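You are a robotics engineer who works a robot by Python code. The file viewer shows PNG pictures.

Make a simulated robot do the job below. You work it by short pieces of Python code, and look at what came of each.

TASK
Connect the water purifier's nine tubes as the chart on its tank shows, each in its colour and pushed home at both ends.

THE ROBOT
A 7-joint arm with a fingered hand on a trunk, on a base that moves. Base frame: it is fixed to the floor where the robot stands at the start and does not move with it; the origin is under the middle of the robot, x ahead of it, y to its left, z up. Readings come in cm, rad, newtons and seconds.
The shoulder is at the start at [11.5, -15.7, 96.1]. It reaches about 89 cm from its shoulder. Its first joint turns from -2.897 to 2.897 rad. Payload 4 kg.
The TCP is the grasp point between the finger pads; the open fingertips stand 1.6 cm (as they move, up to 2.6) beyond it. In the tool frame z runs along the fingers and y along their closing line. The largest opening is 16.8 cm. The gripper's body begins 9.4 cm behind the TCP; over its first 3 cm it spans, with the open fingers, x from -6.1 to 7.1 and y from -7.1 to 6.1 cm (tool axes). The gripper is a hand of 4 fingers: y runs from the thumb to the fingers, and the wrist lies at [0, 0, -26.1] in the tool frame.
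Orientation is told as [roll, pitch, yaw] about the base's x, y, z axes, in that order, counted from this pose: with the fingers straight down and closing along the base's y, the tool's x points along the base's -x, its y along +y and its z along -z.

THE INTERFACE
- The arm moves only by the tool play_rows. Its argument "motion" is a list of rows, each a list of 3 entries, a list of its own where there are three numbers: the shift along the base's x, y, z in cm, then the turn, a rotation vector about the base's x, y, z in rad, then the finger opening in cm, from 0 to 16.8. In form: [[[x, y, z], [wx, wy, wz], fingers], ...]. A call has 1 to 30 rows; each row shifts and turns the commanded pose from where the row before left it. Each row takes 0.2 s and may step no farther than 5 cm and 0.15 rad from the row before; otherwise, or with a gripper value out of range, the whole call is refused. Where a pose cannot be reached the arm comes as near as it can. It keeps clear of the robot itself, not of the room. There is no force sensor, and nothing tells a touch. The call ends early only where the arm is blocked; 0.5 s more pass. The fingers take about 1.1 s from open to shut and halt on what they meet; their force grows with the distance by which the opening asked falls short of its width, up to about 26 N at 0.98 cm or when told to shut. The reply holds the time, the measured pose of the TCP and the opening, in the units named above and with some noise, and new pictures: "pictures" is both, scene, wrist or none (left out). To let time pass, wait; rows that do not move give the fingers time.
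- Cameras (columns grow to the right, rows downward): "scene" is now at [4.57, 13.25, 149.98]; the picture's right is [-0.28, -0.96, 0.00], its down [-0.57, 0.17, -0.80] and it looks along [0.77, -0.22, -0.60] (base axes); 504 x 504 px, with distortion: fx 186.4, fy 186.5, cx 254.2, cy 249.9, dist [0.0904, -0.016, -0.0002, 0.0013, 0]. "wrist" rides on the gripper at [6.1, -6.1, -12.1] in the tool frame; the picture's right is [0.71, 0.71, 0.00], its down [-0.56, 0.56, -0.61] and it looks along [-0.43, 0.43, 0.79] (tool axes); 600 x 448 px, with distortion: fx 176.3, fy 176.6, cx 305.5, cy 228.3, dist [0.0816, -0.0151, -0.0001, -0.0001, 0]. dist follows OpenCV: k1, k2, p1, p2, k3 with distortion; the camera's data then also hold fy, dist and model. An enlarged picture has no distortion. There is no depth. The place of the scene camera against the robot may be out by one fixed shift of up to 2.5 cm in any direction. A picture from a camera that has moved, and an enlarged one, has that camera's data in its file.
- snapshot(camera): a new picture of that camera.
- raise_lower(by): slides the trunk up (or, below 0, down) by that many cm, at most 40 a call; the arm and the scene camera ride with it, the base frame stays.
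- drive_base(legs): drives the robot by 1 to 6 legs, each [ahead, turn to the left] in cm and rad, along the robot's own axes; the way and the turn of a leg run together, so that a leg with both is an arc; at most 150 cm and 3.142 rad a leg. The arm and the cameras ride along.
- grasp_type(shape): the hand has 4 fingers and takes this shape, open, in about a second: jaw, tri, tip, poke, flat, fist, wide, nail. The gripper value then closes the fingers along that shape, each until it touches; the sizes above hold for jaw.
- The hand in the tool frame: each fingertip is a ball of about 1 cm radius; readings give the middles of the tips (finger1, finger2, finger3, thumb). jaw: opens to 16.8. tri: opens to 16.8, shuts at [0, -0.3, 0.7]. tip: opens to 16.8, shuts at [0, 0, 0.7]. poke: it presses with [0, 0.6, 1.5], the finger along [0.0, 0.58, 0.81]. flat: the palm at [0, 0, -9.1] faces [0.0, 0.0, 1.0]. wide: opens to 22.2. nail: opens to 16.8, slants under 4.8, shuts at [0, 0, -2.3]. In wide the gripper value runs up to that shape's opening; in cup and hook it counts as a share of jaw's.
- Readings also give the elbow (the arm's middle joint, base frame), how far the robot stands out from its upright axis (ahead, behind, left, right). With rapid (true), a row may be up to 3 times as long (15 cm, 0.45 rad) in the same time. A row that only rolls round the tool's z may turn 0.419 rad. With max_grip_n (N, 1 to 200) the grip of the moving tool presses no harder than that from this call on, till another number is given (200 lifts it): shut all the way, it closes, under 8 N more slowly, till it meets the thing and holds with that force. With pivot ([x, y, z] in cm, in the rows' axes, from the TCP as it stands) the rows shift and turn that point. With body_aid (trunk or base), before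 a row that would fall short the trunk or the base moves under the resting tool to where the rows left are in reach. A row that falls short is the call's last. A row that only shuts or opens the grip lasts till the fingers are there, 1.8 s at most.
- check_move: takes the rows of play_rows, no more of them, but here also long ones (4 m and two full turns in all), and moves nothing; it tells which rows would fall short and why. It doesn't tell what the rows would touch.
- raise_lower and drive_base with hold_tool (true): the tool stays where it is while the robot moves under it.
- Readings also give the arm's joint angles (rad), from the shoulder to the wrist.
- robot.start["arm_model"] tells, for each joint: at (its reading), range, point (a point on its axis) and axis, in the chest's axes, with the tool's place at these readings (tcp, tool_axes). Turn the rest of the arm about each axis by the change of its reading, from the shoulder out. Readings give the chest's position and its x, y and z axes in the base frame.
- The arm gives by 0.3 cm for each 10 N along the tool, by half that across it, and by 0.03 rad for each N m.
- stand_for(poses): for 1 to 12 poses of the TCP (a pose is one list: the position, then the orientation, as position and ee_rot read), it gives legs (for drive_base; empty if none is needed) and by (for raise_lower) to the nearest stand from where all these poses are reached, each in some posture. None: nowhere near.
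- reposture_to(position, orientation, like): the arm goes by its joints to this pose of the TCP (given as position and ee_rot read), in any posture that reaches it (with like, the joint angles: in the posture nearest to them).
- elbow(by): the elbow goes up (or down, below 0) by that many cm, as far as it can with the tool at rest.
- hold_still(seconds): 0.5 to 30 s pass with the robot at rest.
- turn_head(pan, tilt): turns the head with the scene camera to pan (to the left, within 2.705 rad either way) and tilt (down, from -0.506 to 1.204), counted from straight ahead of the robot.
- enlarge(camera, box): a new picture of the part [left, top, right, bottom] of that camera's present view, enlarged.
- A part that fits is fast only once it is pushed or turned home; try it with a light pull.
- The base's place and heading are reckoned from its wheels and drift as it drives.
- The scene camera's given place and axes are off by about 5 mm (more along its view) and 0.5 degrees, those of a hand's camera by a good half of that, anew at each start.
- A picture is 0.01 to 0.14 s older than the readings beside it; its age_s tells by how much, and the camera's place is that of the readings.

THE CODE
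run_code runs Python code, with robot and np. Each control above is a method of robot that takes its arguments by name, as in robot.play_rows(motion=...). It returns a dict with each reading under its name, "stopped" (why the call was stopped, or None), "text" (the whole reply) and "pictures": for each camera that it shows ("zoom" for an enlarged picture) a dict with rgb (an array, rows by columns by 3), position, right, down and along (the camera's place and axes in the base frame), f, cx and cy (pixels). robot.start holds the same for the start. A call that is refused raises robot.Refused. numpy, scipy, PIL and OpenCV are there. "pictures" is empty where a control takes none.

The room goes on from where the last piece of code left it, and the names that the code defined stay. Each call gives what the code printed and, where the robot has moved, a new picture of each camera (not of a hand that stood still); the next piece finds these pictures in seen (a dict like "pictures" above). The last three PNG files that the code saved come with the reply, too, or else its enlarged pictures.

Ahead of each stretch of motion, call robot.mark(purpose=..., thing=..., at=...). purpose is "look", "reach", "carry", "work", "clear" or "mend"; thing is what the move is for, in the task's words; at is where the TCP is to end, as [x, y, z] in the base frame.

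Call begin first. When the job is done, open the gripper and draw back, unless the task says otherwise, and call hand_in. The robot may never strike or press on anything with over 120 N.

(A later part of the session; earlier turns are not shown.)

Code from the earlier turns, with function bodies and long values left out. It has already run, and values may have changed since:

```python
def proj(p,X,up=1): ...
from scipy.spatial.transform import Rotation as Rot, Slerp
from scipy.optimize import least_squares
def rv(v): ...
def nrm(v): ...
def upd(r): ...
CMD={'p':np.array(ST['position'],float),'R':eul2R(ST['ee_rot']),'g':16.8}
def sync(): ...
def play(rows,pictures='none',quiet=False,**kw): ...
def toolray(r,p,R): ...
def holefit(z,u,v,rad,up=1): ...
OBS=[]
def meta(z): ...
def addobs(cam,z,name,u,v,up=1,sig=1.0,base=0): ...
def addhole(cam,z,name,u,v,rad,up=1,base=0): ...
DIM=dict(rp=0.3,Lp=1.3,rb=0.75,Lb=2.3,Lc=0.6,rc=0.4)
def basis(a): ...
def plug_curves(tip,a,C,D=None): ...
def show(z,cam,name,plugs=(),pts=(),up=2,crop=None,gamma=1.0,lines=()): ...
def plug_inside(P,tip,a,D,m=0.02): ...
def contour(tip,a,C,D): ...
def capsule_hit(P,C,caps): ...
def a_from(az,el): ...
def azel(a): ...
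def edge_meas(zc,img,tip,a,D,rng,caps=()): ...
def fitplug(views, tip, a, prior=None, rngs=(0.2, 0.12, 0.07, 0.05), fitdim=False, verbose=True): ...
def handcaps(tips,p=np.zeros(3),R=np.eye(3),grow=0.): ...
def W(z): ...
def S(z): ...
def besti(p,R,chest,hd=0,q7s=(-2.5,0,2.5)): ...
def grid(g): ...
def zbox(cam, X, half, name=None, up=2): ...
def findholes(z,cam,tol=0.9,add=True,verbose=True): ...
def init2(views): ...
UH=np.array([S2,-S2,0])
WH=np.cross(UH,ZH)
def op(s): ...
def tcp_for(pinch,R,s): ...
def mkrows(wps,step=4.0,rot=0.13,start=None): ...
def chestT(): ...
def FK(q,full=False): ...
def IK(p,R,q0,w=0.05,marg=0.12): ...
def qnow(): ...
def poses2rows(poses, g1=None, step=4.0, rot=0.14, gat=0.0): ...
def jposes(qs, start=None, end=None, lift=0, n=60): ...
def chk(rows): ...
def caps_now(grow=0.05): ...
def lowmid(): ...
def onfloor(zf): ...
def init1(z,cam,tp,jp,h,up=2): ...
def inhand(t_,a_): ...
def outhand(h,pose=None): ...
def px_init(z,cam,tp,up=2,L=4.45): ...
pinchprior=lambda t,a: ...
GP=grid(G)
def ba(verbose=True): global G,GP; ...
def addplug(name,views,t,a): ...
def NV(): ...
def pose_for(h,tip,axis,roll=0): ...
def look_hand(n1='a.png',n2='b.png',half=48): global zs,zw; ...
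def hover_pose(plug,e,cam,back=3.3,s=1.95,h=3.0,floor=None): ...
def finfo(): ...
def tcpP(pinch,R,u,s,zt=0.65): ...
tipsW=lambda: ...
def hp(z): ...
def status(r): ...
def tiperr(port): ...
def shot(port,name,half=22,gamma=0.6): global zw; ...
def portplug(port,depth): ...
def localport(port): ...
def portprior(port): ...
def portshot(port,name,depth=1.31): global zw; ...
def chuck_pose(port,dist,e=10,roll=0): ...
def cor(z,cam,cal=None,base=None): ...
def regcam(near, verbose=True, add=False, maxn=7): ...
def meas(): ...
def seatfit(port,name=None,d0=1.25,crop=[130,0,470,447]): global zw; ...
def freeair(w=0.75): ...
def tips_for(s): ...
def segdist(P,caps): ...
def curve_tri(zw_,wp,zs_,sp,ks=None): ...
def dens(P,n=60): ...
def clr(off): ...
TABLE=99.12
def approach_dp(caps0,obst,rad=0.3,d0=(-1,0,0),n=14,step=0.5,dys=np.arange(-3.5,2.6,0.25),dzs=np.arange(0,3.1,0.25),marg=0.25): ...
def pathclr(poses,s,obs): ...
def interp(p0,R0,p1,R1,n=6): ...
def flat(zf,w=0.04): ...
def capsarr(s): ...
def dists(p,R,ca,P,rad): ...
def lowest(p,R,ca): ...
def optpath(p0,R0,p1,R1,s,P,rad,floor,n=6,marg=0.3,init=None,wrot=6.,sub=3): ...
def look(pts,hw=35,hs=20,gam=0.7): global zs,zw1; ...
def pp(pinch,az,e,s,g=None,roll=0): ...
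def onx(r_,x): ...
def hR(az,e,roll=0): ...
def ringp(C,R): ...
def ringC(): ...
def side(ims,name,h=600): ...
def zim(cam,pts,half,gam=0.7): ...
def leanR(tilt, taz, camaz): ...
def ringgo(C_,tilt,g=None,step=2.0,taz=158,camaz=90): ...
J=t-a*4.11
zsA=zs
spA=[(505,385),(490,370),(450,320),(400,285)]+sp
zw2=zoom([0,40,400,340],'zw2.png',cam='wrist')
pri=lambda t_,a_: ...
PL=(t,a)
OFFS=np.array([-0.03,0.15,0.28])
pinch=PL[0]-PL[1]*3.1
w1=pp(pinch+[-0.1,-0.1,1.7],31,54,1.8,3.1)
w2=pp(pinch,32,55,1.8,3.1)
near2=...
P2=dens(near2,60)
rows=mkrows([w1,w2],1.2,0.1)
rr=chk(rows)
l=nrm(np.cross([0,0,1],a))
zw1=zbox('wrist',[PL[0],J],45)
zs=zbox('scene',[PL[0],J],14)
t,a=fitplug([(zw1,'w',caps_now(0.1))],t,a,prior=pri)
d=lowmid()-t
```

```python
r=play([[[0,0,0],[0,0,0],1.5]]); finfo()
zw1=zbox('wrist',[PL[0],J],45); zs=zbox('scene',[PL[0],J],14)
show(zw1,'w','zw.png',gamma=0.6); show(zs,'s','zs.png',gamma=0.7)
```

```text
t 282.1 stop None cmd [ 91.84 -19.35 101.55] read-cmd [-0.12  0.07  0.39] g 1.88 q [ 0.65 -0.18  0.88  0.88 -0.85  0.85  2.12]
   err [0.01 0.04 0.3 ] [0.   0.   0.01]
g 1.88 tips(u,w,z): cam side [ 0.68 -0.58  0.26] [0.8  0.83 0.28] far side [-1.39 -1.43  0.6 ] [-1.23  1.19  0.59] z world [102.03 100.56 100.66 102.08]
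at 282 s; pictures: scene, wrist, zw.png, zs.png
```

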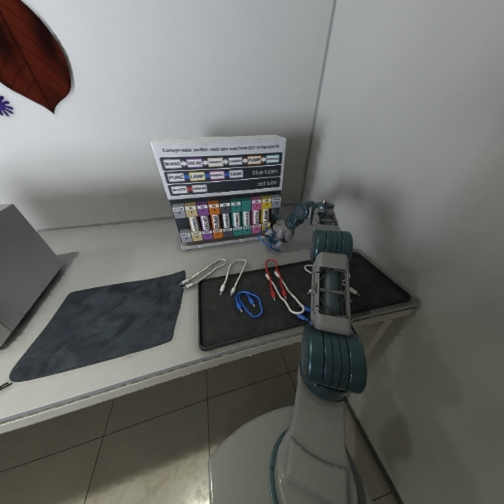

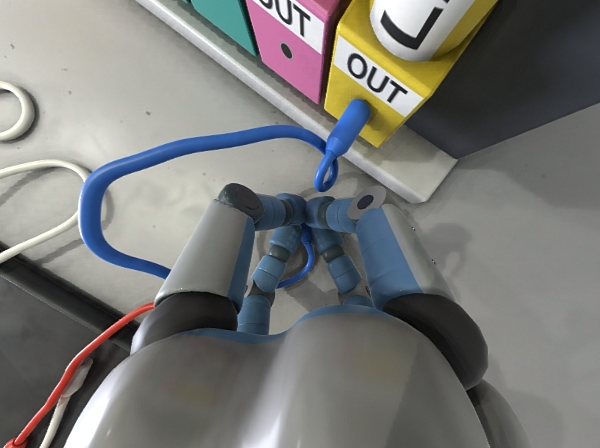

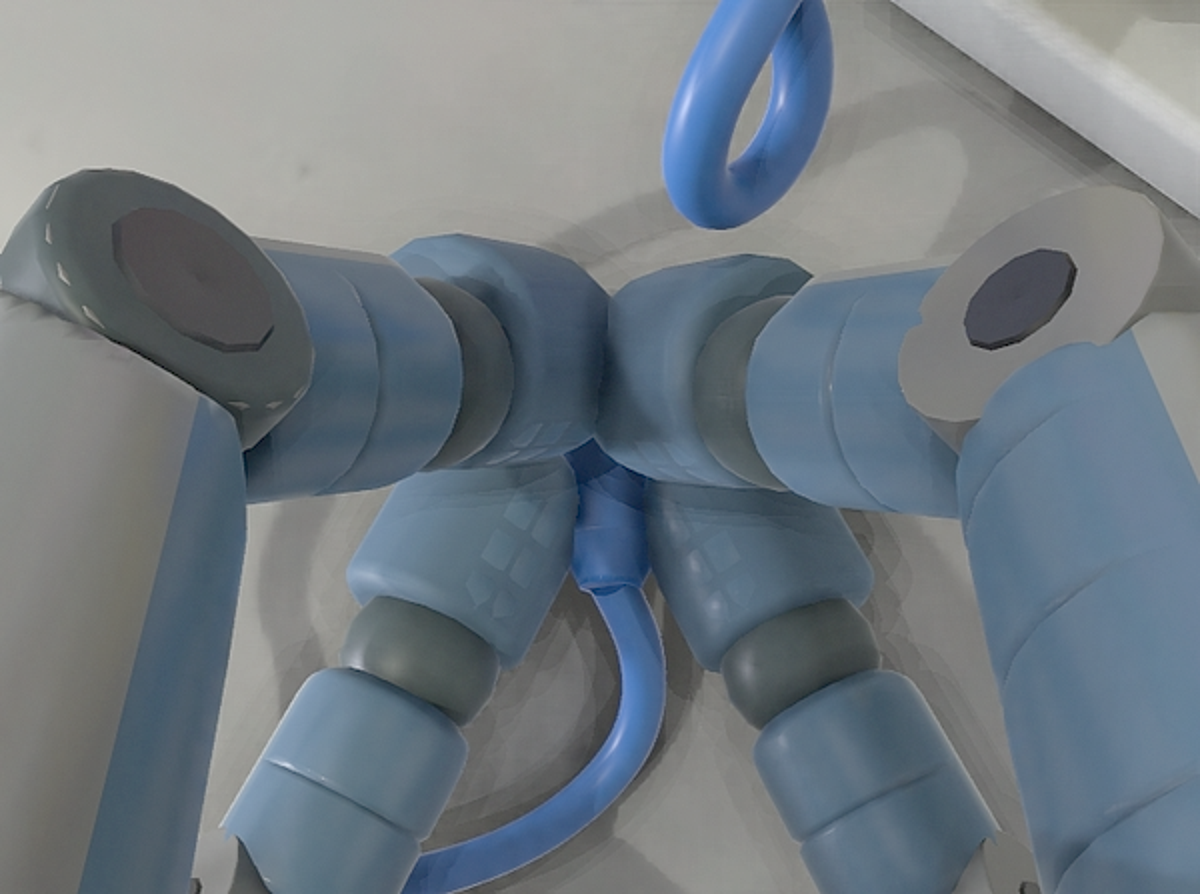

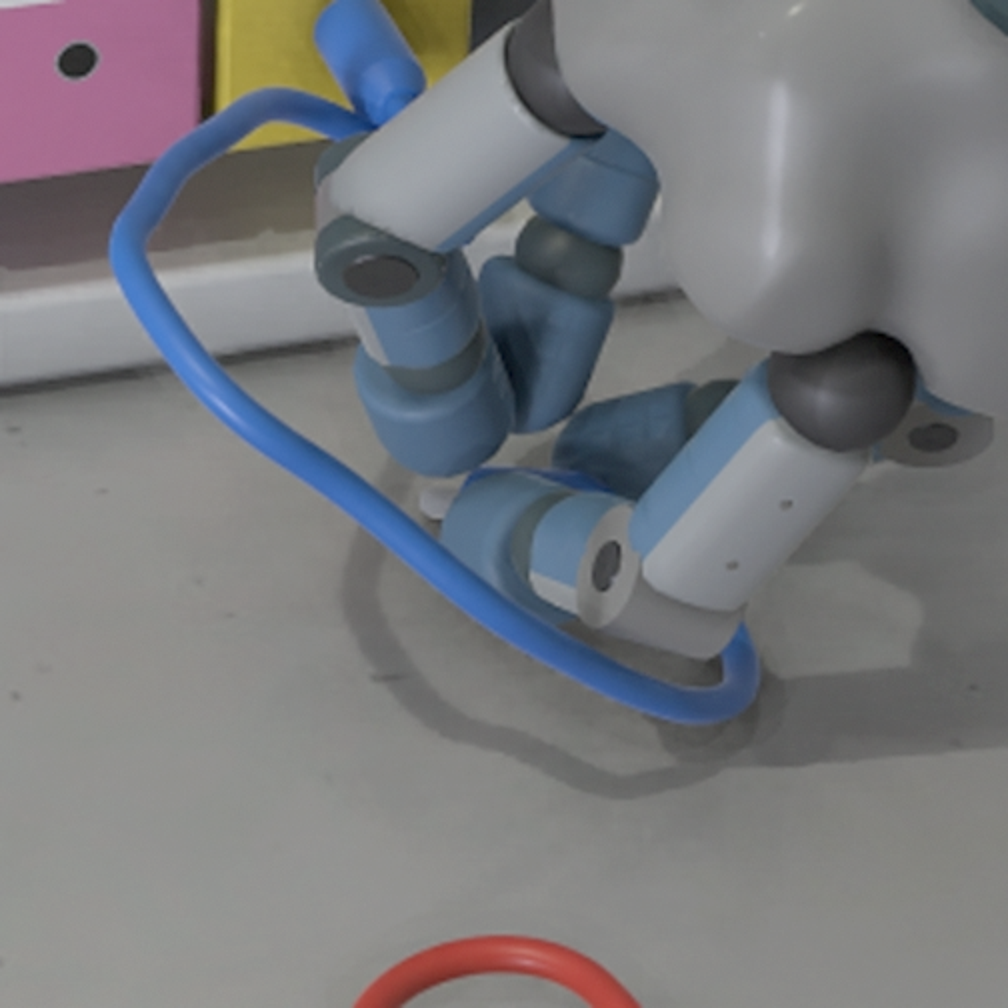

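```python
r=play([[[0,0,0],[0,0,0],1.1]],max_grip_n=5); finfo()
zw1=zbox('wrist',[PL[0],J],45)
show(zw1,'w','zw.png',gamma=0.6)
```

```text
t 287.3 stop None cmd [ 91.84 -19.35 101.55] read-cmd [-0.12  0.07  0.39] g 1.87 q [ 0.65 -0.18  0.88  0.88 -0.85  0.85  2.12]
   err [0.01 0.05 0.3 ] [0.   0.   0.01]
g 1.87 tips(u,w,z): cam side [ 0.86 -0.84  0.25] [0.99 1.06 0.52] far side [-1.44 -1.41  0.77] [-1.32  1.39  0.56] z world [102.14 100.39 100.64 101.99]
at 288 s; pictures: scene, wrist, zw.png
```

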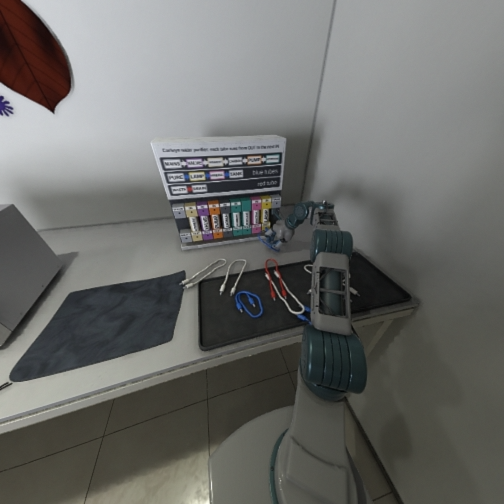

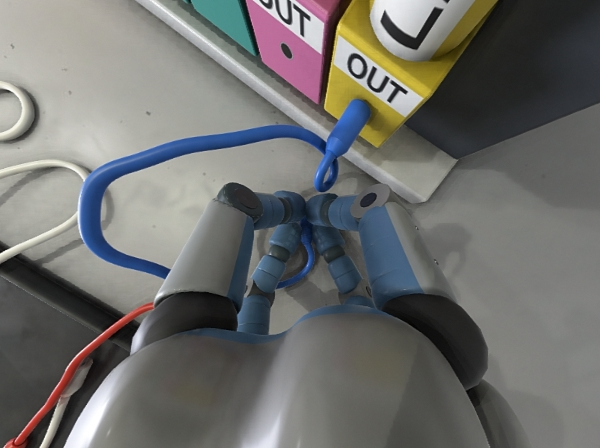

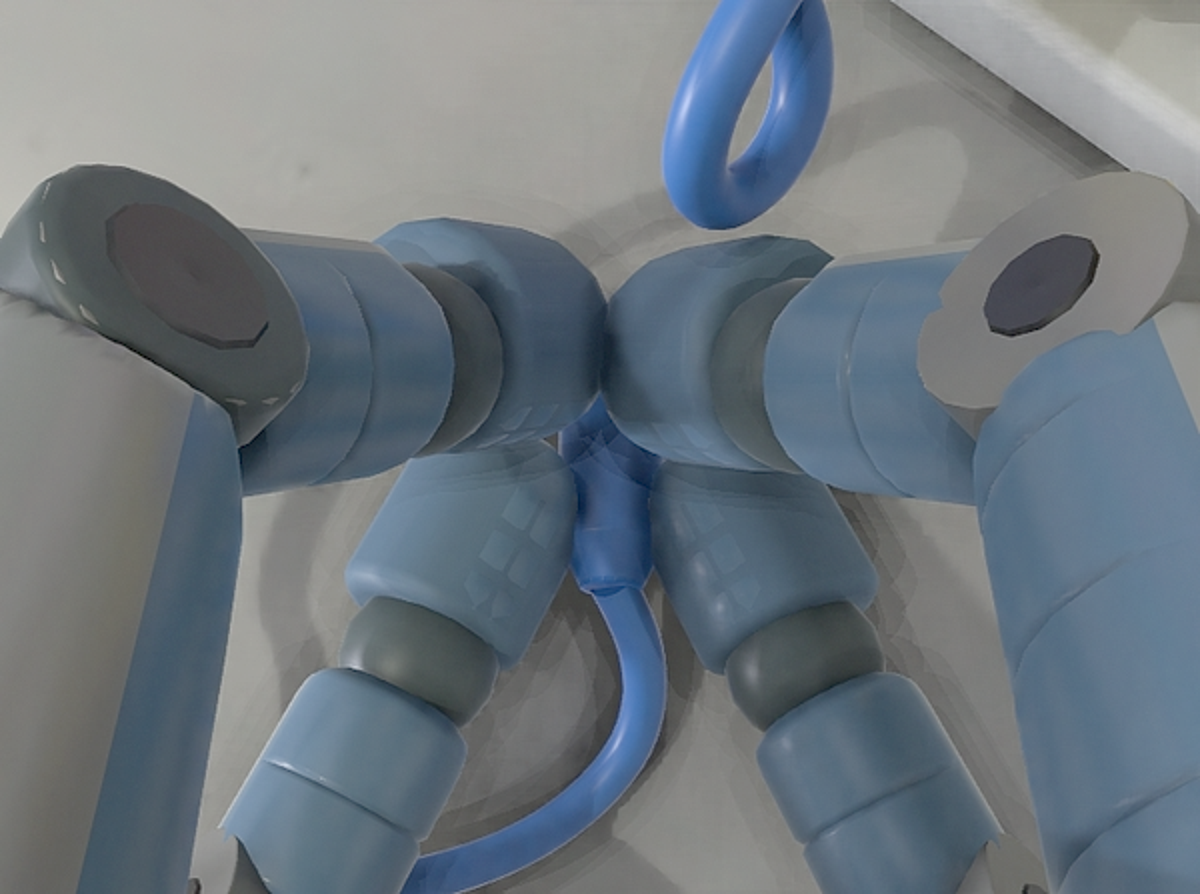

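```python
r=play([[[0,0,0],[0,0,0],1.1]],max_grip_n=3); finfo()
zw1=zbox('wrist',[PL[0],J],45)
show(zw1,'w','zw.png',gamma=0.6)
```

```text
t 290.4 stop None cmd [ 91.84 -19.35 101.55] read-cmd [-0.12  0.07  0.39] g 2.0 q [ 0.65 -0.18  0.88  0.88 -0.85  0.85  2.12]
   err [0.01 0.04 0.3 ] [0.   0.   0.01]
g 2.0 tips(u,w,z): cam side [ 0.93 -0.93  0.4 ] [1.04 1.07 0.45] far side [-1.44 -1.41  0.77] [-1.32  1.39  0.56] z world [102.05 100.39 100.64 102.08]
at 291 s; pictures: scene, wrist, zw.png
```

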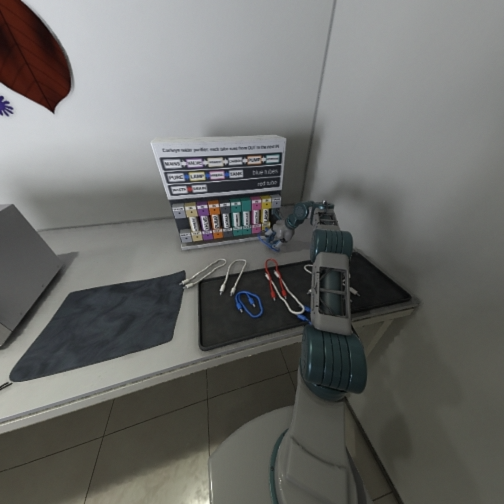

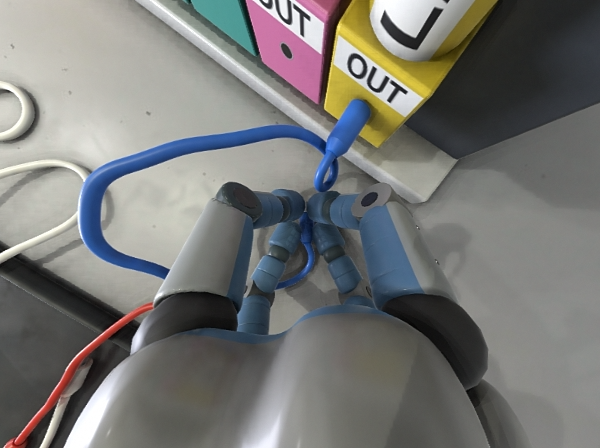

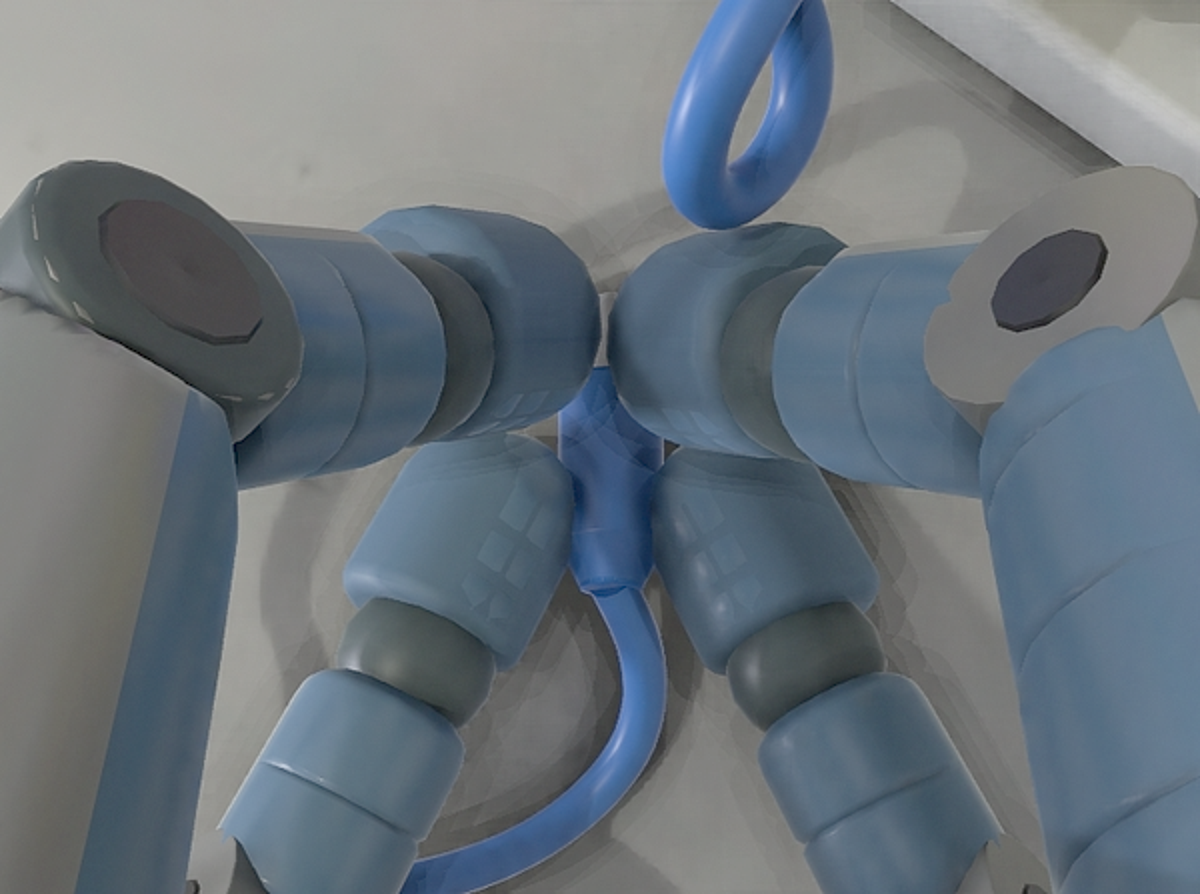

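```python
print(DIM)
t0=PL[0]+nrm(PL[1]*[1,1,0])*0.25+[0,0,0.03]
zw1=zbox('wrist',[lowmid()+PL[1]*1.0],22)
show(zw1,'w','zw.png',[(t0,PL[1])],gamma=0.6)
```

```text
{'rp': 0.275, 'Lp': 1.31, 'rb': 0.702, 'Lb': 2.2, 'Lc': 0.6, 'rc': 0.42}
at 293 s; pictures: zw.png
```

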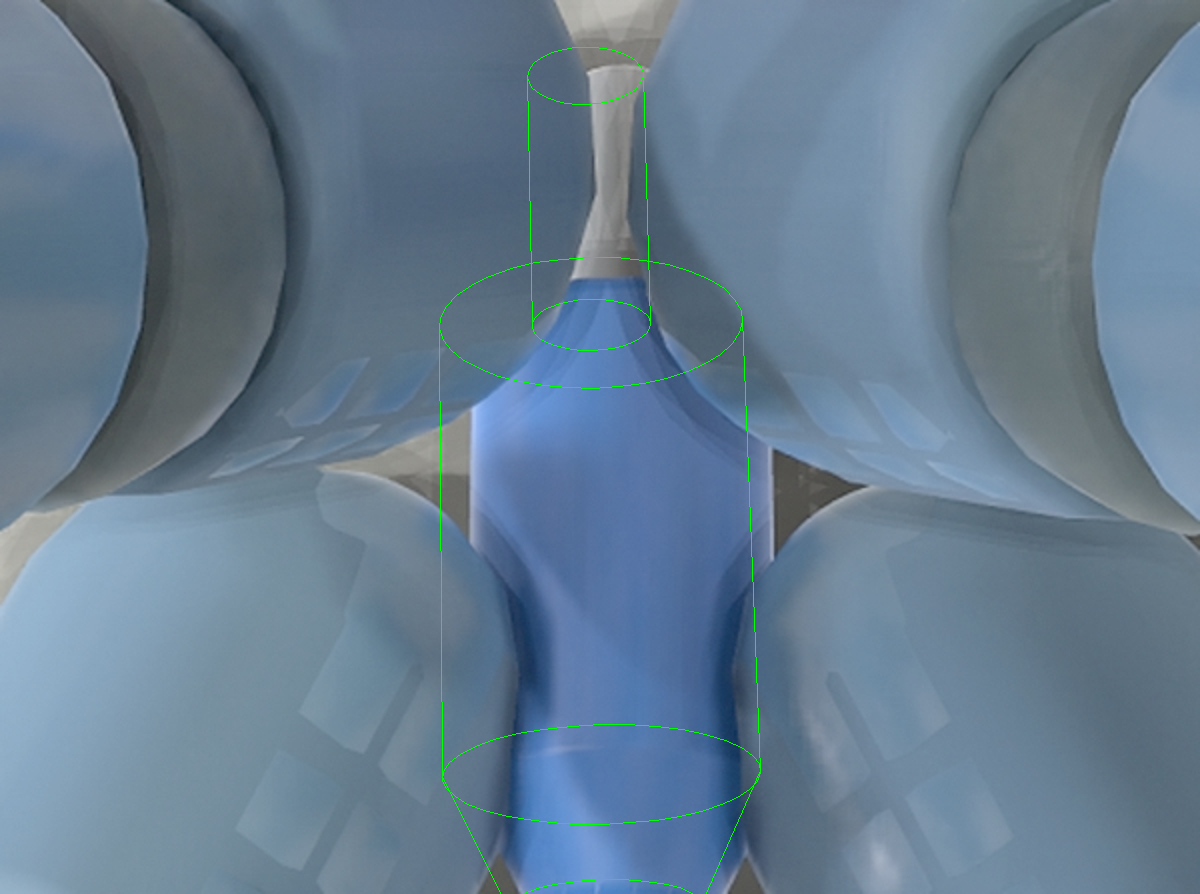

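```python
def pcurves(t_,a_,C):
    a_=nrm(a_); v=C-t_; v=v-a_*(v@a_); d=np.linalg.norm(v); v/=d; w=np.cross(a_,v); D=DIM; L1=D['Lp'];L2=L1+D['Lb'];L3=L2+D['Lc']
    th=np.linspace(0,2*np.pi,241)[:,None]; ring=lambda s,r:t_-a_*s+r*(np.cos(th)*v+np.sin(th)*w)
    def sil(r0,s0,r1,s1):
        o=[]
        for sg in (1,-1):
            k=(r0-r1)/(s1-s0); c=np.clip((r0+k*((C-(t_-a_*s0))@a_))/d,-.99,.99); e=c*v+sg*np.sqrt(1-c*c)*w
            f=np.linspace(-.2,1.2,40)[:,None]; o.append((t_-a_*s0+r0*e)*(1-f)+(t_-a_*s1+r1*e)*f)
        return o
    return {'tip':[ring(0.02,D['rp']-0.02)],'front':[ring(L1+.01,D['rb']-.01)],'rear':[ring(L2,D['rb'])],'end':[ring(L3,D['rc'])],
            'side':sil(D['rb'],L1,D['rb'],L2),'pin':sil(D['rp'],0,D['rp'],L1),'cone':sil(D['rb'],L2,D['rc'],L3)}
def pdist(uv,q):
    A=uv[:-1];Dv=uv[1:]-A; tt=np.clip(((q-A)*Dv).sum(1)/((Dv*Dv).sum(1)+1e-12),0,1); E=q-(A+tt[:,None]*Dv); k=(E*E).sum(1).argmin()
    return np.sign(Dv[k,0]*E[k,1]-Dv[k,1]*E[k,0])*np.linalg.norm(E[k])
def fitpts(views,t_,a_,prior=None,sig=1.5):
    def f(x):
        T,A=x[:3],a_from(*x[3:5]); res=[]
        for z,cam,pts in views:
            zc=cor(z,cam); cv=pcurves(T,A,zc['position'])
            for n,q in pts: res.append(min([pdist(proj(zc,c,2),np.array(q,float)) for c in cv[n]],key=abs)/sig)
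        if prior: res+=list(prior(T,A))
        return np.array(res)
    s=least_squares(f,np.r_[t_,azel(a_)],diff_step=None,x_scale=[.1,.1,.1,.03,.03]); x=s.x
    sd=np.sqrt(np.diag(np.linalg.pinv(s.jac.T@s.jac))); print('fit',x[:3],np.degrees(x[3:]).round(1),'res',s.fun.round(1),'sd',sd[:3],np.degrees(sd[3:]))
    return x[:3],a_from(*x[3:5])
pts=[('tip',(622,66)),('tip',(592,72)),('front',(610,279)),('front',(580,280)),('rear',(610,746)),('side',(471,420)),('side',(471,525)),('side',(773,455)),('side',(774,550)),('cone',(508,868)),('cone',(520,890)),('cone',(743,866)),('cone',(731,890))]
l=nrm(np.cross([0,0,1],PL[1]))
t,a=fitpts([(zw1,'w',pts)],t0-l*0.13-PL[1]*0.1,a_from(np.radians(32),np.radians(-22)))
t,a=fitpts([(zw1,'w',pts)],t,a,prior=lambda t_,a_:[(t_[2]-99.38)/0.06])
show(zw1,'w','zw.png',[(t,a)],gamma=0.6)
HAND=inhand(t,a); print('tip uwz',HAND[0]@UH,HAND[0]@WH,HAND[0][2],'theta',np.degrees(np.arctan2(HAND[1]@UH,HAND[1][2])),'lat',np.degrees(HAND[1]@WH))
```

```text
fit [ 93.51 -18.3   99.17] [ 33.  -21.1] res [-0.1  1.5 -0.8 -1.7  1.7  0.4 -0.  -0.2  0.5 -0.1 -0.9  0.   0.5] sd [0.01 0.01 0.03] [0.18 0.33]
fit [ 93.51 -18.3   99.21] [ 32.9 -21.3] res [ 0.2  1.7 -0.4 -1.3  1.5  0.2 -0.3  0.1  0.8 -0.7 -1.5  0.6  1.1 -2.9] sd [0.01 0.01 0.03] [0.18 0.33]
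tip uwz 0.07534582297493451 -0.03980872031320732 3.280028785970118 theta 33.693308726705425 lat 0.41768206365764743
at 295 s; pictures: zw.png
```

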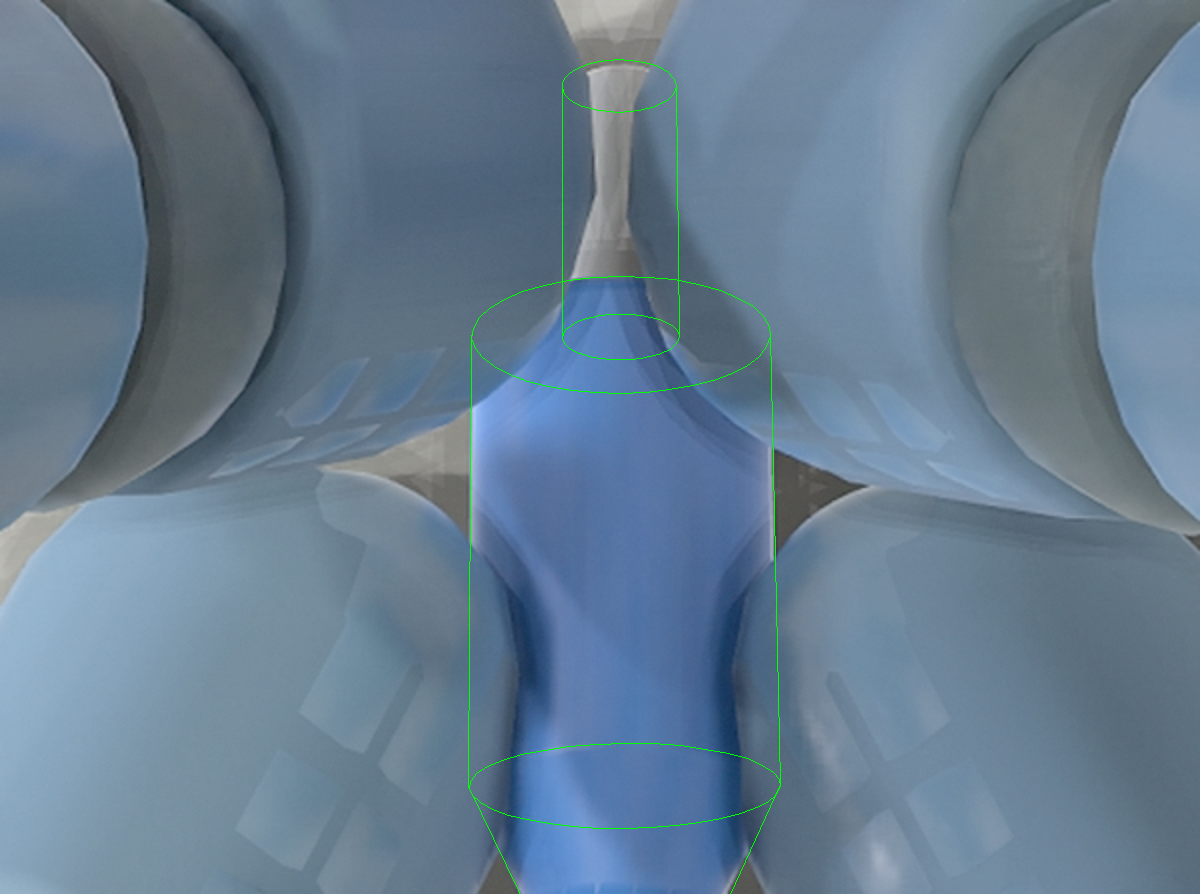

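```python
dw=regcam('B7')
zsh=zbox('scene',[GP['B6'],GP['B7'],t],8); k=len(OBS); findholes(zsh,'s',add=True); new=OBS[k:]; del OBS[k:]
zc=cor(zsh,'s')
for o in new: print(o['name'],o['uv'],proj(zc,GP[o['name']]))
t,a=outhand(HAND); print(t)
show(zsh,'s','zs.png',[(t,a)],pts=[GP['B6'],GP['B7']],gamma=0.7)
```

```text
reg ['B7'] [-0.06  0.13  0.01] sd [0.06 0.05 0.09] rms 0.63
s holes(dy,dz,dia) {'B6': (-0.05, -0.05, 0.67), 'B7': (-0.06, -0.05, 0.68)}
B6 [115.17 174.87] [113.81 173.98]
B7 [239.6  158.39] [238.07 157.44]
[ 93.51 -18.29  99.21]
at 298 s; pictures: zs.png
```

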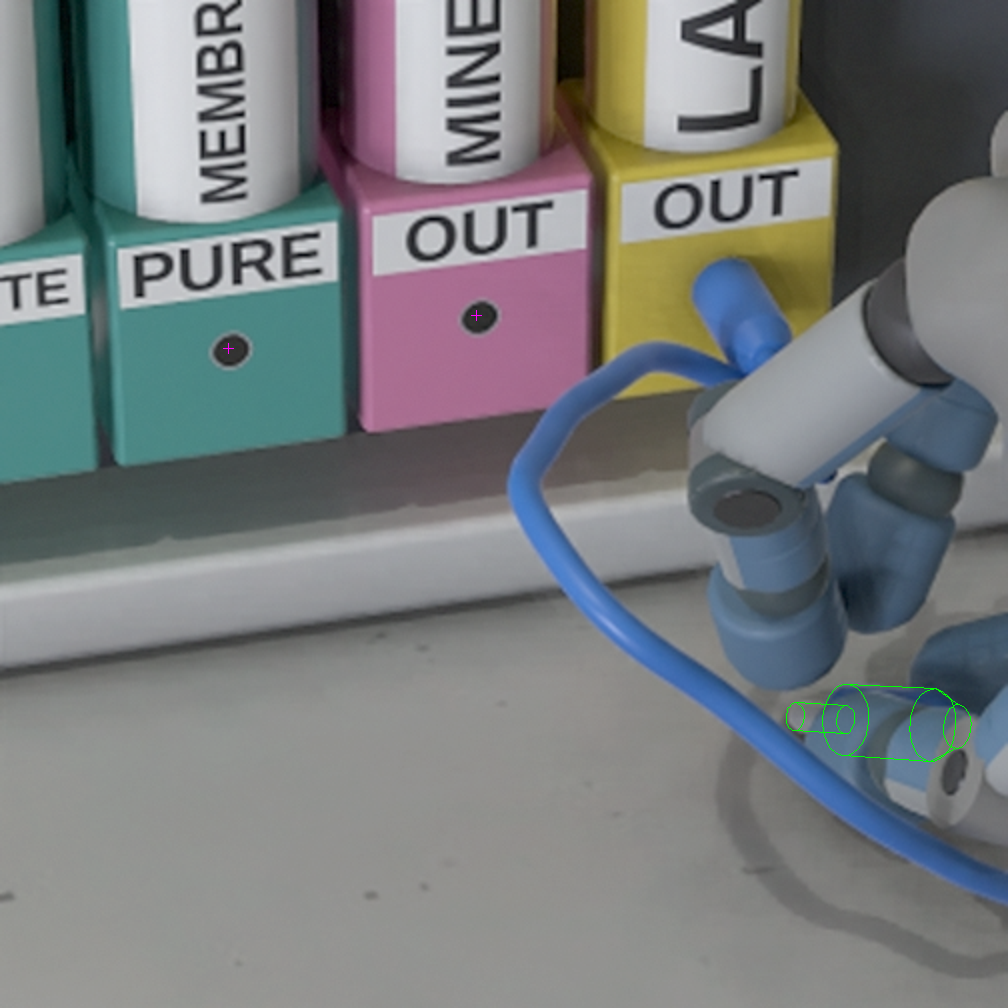

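```python
zref=zbox('wrist',[lowmid()+a*1.0],40)
p3,R3=pose_for(HAND,GP['T7']-NV()*1.5,NV(),0); print(p3,IK(p3,R3,qnow()))
def rslerp(R0,R1,f): return rv(Rot.from_matrix(R1@R0.T).as_rotvec()*f)@R0
R0=CMD['R']
wps=[(CMD['p']+[-1.0,-0.4,1.6],None,None,1.0),(np.array([89.0,-18.5,108.5]),rslerp(R0,R3,0.35),None,3),(np.array([91.5,-15,116.5]),rslerp(R0,R3,0.8),None,3),(p3-[0,0.15,0.1],R3,None,2)]
rows=[[[0,0,0],[0,0,0],1.1]]+mkrows(wps,3,0.1); rr=chk(rows)
assert 'every row' in rr['text']
robot.mark(purpose='carry',thing='blue tube, second plug to MINERAL IN',at=[float(x) for x in p3])
r=play(rows,max_grip_n=10); finfo()
regcam('T7')
tH,aH=outhand(HAND); zw1=zbox('wrist',[lowmid()+aH*1.0],40); show(zw1,'w','zw.png',[(tH,aH)],pts=[GP['T7']],gamma=0.6); print(tiperr('T7'))
zs=zbox('scene',[GP['T7'],GP['B8'],[88,-15,105]],15); show(zs,'s','zs.png',gamma=0.7)
```

```text
[ 94.72 -13.1  120.91] (array([ 0.43, -0.28,  0.23,  1.47, -0.1 ,  0.46,  2.34]), 0.0)
13 rows: every row is in reach
t 303.1 stop None cmd [ 94.72 -13.25 120.81] read-cmd [-0.06  0.12  0.41] g 1.88 q [ 0.53 -0.43  0.25  1.42 -0.06  0.49  2.34]
   err [-0.12  0.31  0.37] [0. 0. 0.]
g 1.88 tips(u,w,z): cam side [ 0.64 -0.66  0.21] [0.84 0.93 0.36] far side [-1.32 -1.4   0.59] [-1.28  1.21  0.58] z world [121.61 119.77 119.8  121.68]
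reg ['T7', 'T8', 'T3', 'T2', 'B2', 'B1'] [ 0.02 -0.12 -0.02] sd [0.02 0.01 0.02] rms 0.53
[-1.62  0.03  0.24]
at 306 s; pictures: scene, wrist, zw.png, zs.png
```

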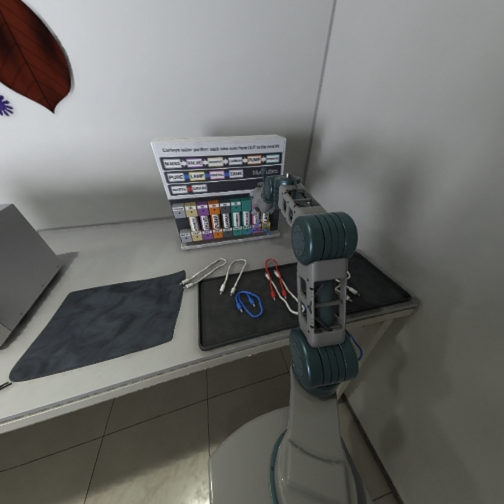

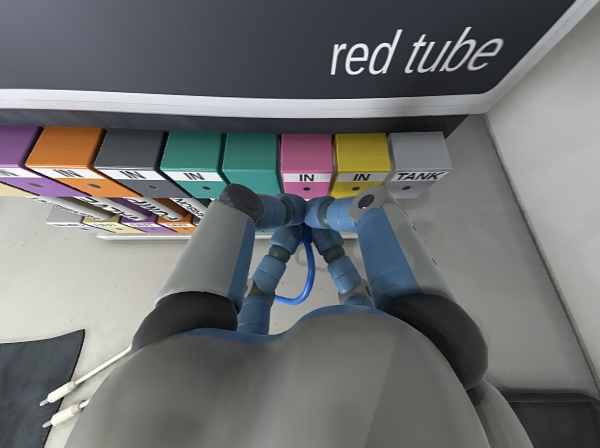

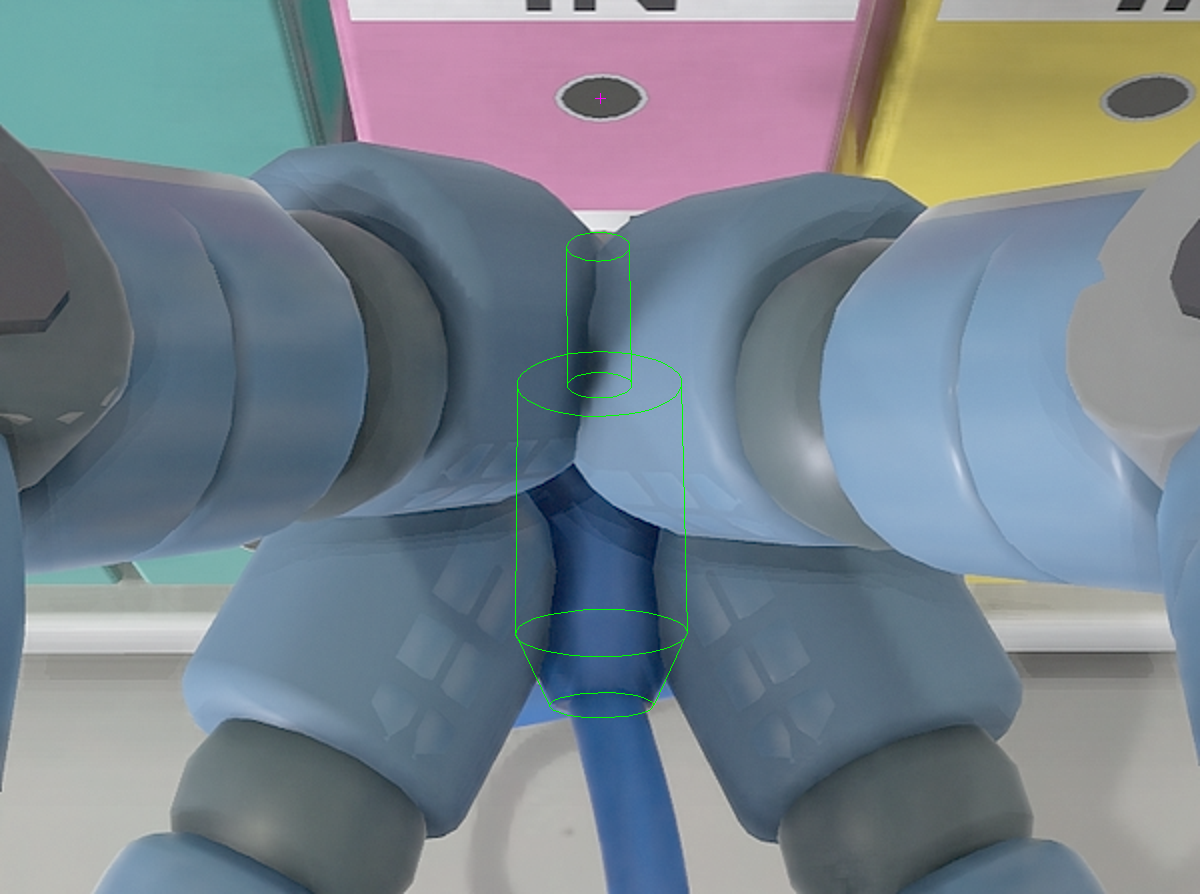

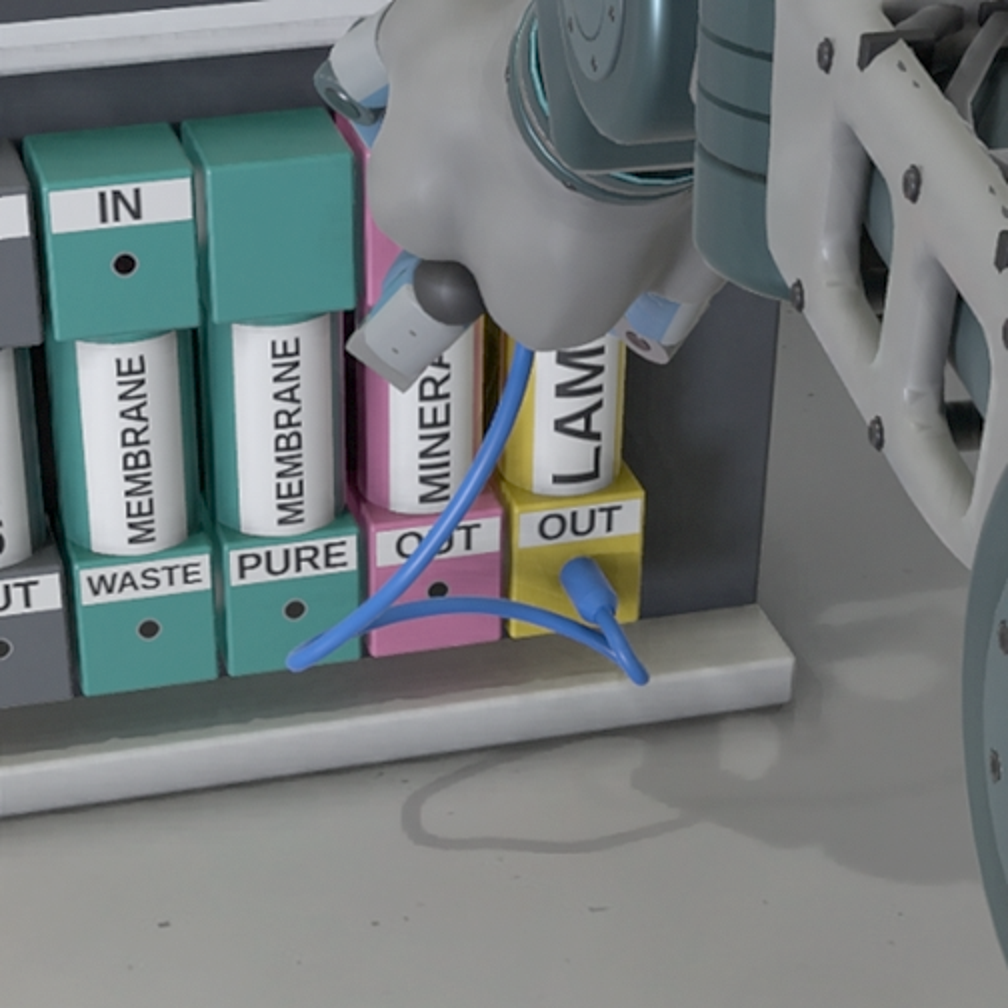

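```python
def EY(): n=NV(); return np.array([-n[1],n[0],0])
def pmove(din=0,dl=0,du=0,g=None,n=1,**kw):
    d=(NV()*din+EY()*dl+np.array([0,0,du]))/n; return play([[d.tolist(),[0,0,0],CMD['g'] if g is None else g]]*n,**kw)
def pshot(port,name='zw.png',half=30,reg=True):
    global zw1
    if reg: regcam(port)
    tH,aH=outhand(HAND); zw1=zbox('wrist',[tH-aH*1.6],half); show(zw1,'w',name,[(tH,aH)],pts=[GP[port]],gamma=0.55); e=tiperr(port); print('tip-port',e); return e
e=tiperr('T7'); r=pmove(-0.35-e[0],-e[1],-e[2],n=2)
e=pshot('T7')
```

```text
t 309.2 stop None cmd [ 96.01 -13.44 120.55] read-cmd [-0.09  0.07  0.48] g 1.88 q [ 0.52 -0.41  0.3   1.36 -0.06  0.5   2.34]
   err [0.03 0.23 0.37] [0. 0. 0.]
reg ['T3', 'T2'] [-0.03 -0.03 -0.09] sd [0.05 0.09 0.06] rms 0.39
tip-port [-0.19 -0.06  0.01]
at 311 s; pictures: scene, wrist, zw.png
```

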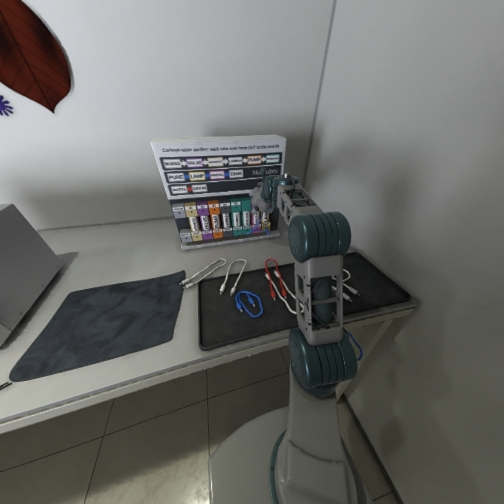

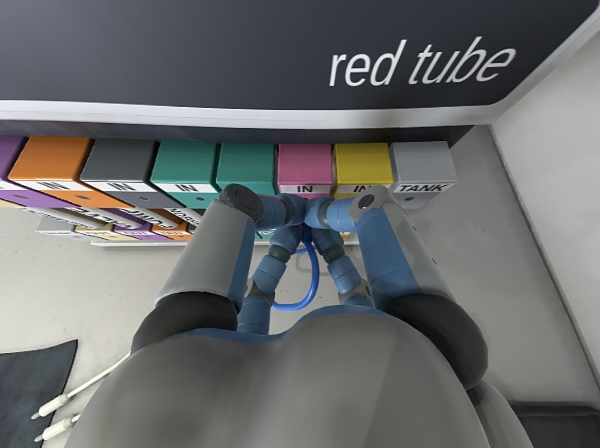

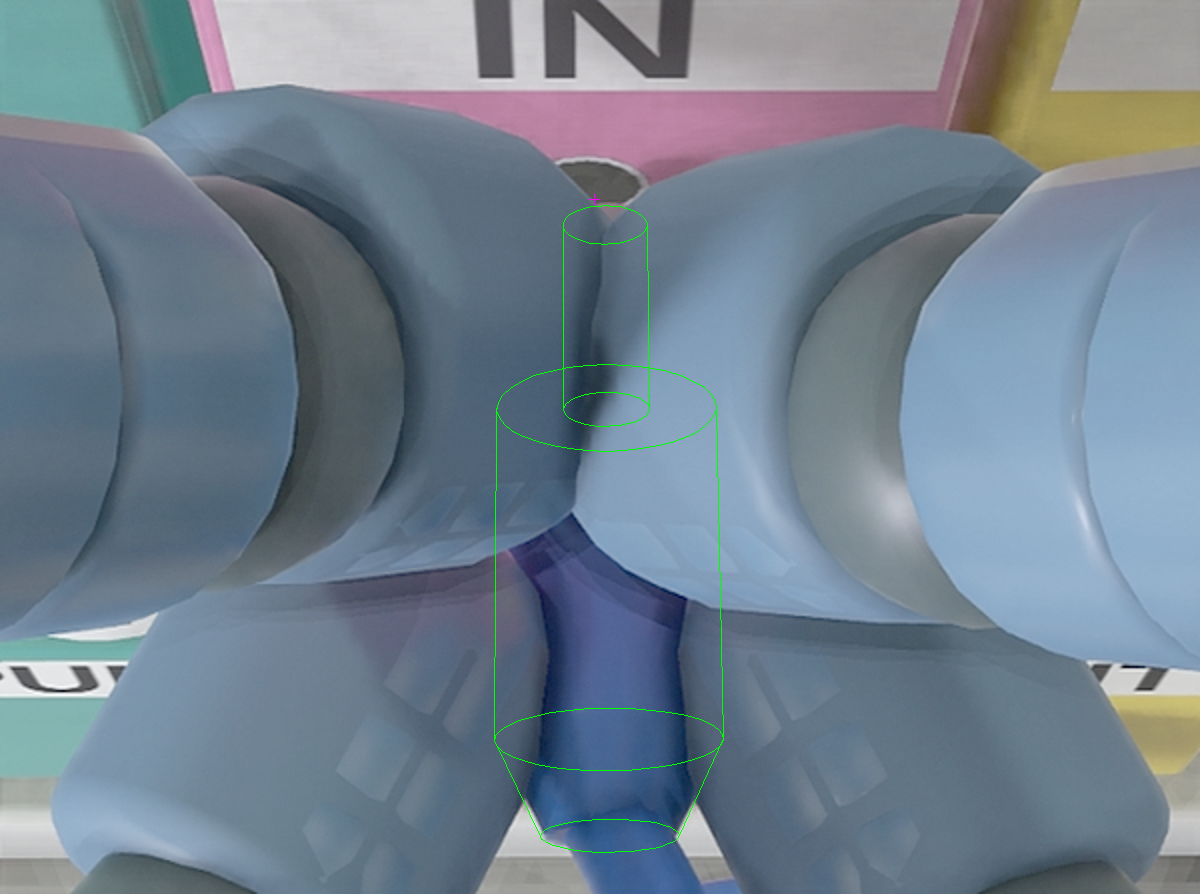

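```python
robot.mark(purpose='work',thing='blue tube, second plug into MINERAL IN',at=[float(x) for x in CMD['p']+NV()*0.8])
r=play([[(EY()*0.08+NV()*0.1+[0,0,-0.03]).tolist(),[0,0,0],1.1],[(NV()*0.35).tolist(),[0,0,0],1.1],[(NV()*0.35).tolist(),[0,0,0],1.1]]); finfo()
e=pshot('T7')
```

```text
t 311.9 stop None cmd [ 96.82 -13.39 120.52] read-cmd [-0.09  0.15  0.32] g 1.88 q [ 0.51 -0.4   0.34  1.31 -0.07  0.52  2.34]
   err [-0.17  0.28  0.35] [-0.    0.01  0.  ]
g 1.88 tips(u,w,z): cam side [ 0.64 -0.66  0.21] [0.84 0.93 0.36] far side [-1.32 -1.4   0.59] [-1.22  1.25  0.64] z world [121.3  119.47 119.5  121.37]
reg ['T3', 'T2'] [ 0.09 -0.09 -0.07] sd [0.05 0.11 0.08] rms 0.57
tip-port [ 0.42  0.07 -0.04]
at 314 s; pictures: scene, wrist, zw.png
```

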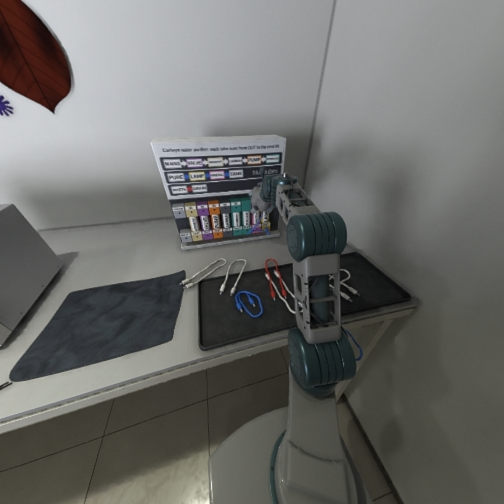

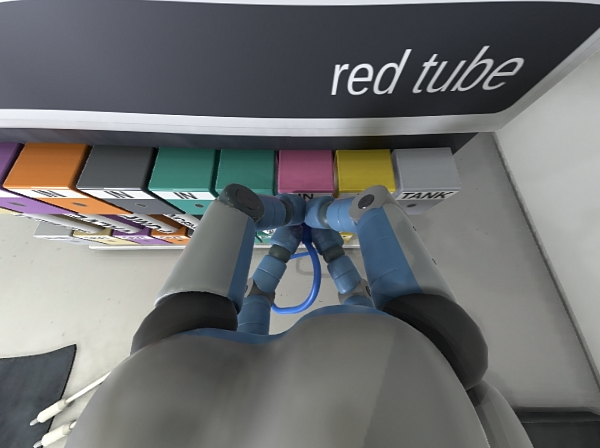

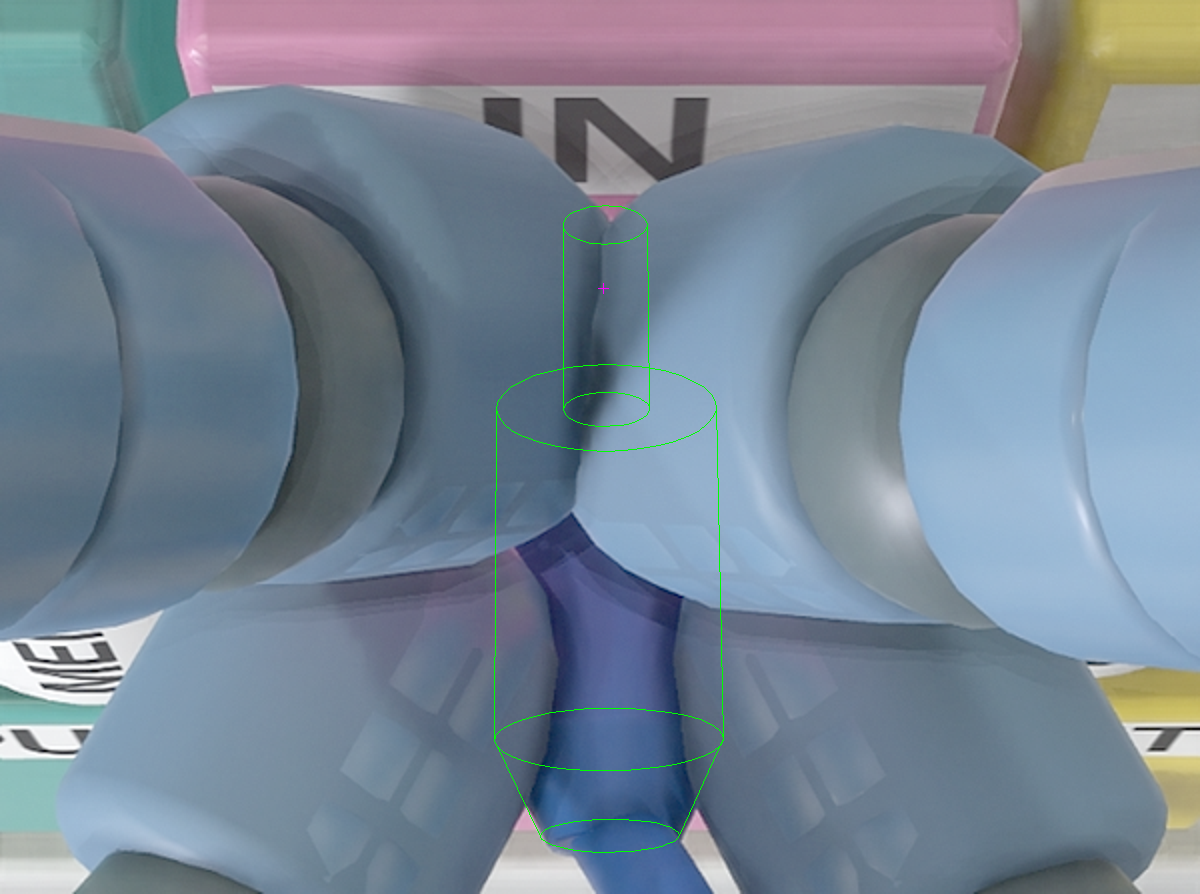

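```python
r=play([[[0,0,0],[0,0,0],0.8]],max_grip_n=200,quiet=True)
r=pmove(0.9,0,0,n=3); finfo()
e=pshot('T7',half=36)
```

```text
t 322.0 stop None cmd [ 97.72 -13.42 120.52] read-cmd [-0.68  0.24  0.29] g 1.83 q [ 0.5  -0.39  0.36  1.27 -0.07  0.54  2.35]
   err [-0.59  0.18  0.41] [0.   0.01 0.  ]
g 1.83 tips(u,w,z): cam side [ 0.52 -0.41  0.09] [0.74 0.75 0.18] far side [-1.08 -1.03  0.47] [-1.03  1.01  0.5 ] z world [121.31 119.78 119.8  121.43]
reg ['T3'] [ 0.01 -0.04 -0.04] sd [0.05 0.08 0.07] rms 0.26
tip-port [ 0.9  -0.04 -0.02]
at 324 s; pictures: scene, wrist, zw.png
```

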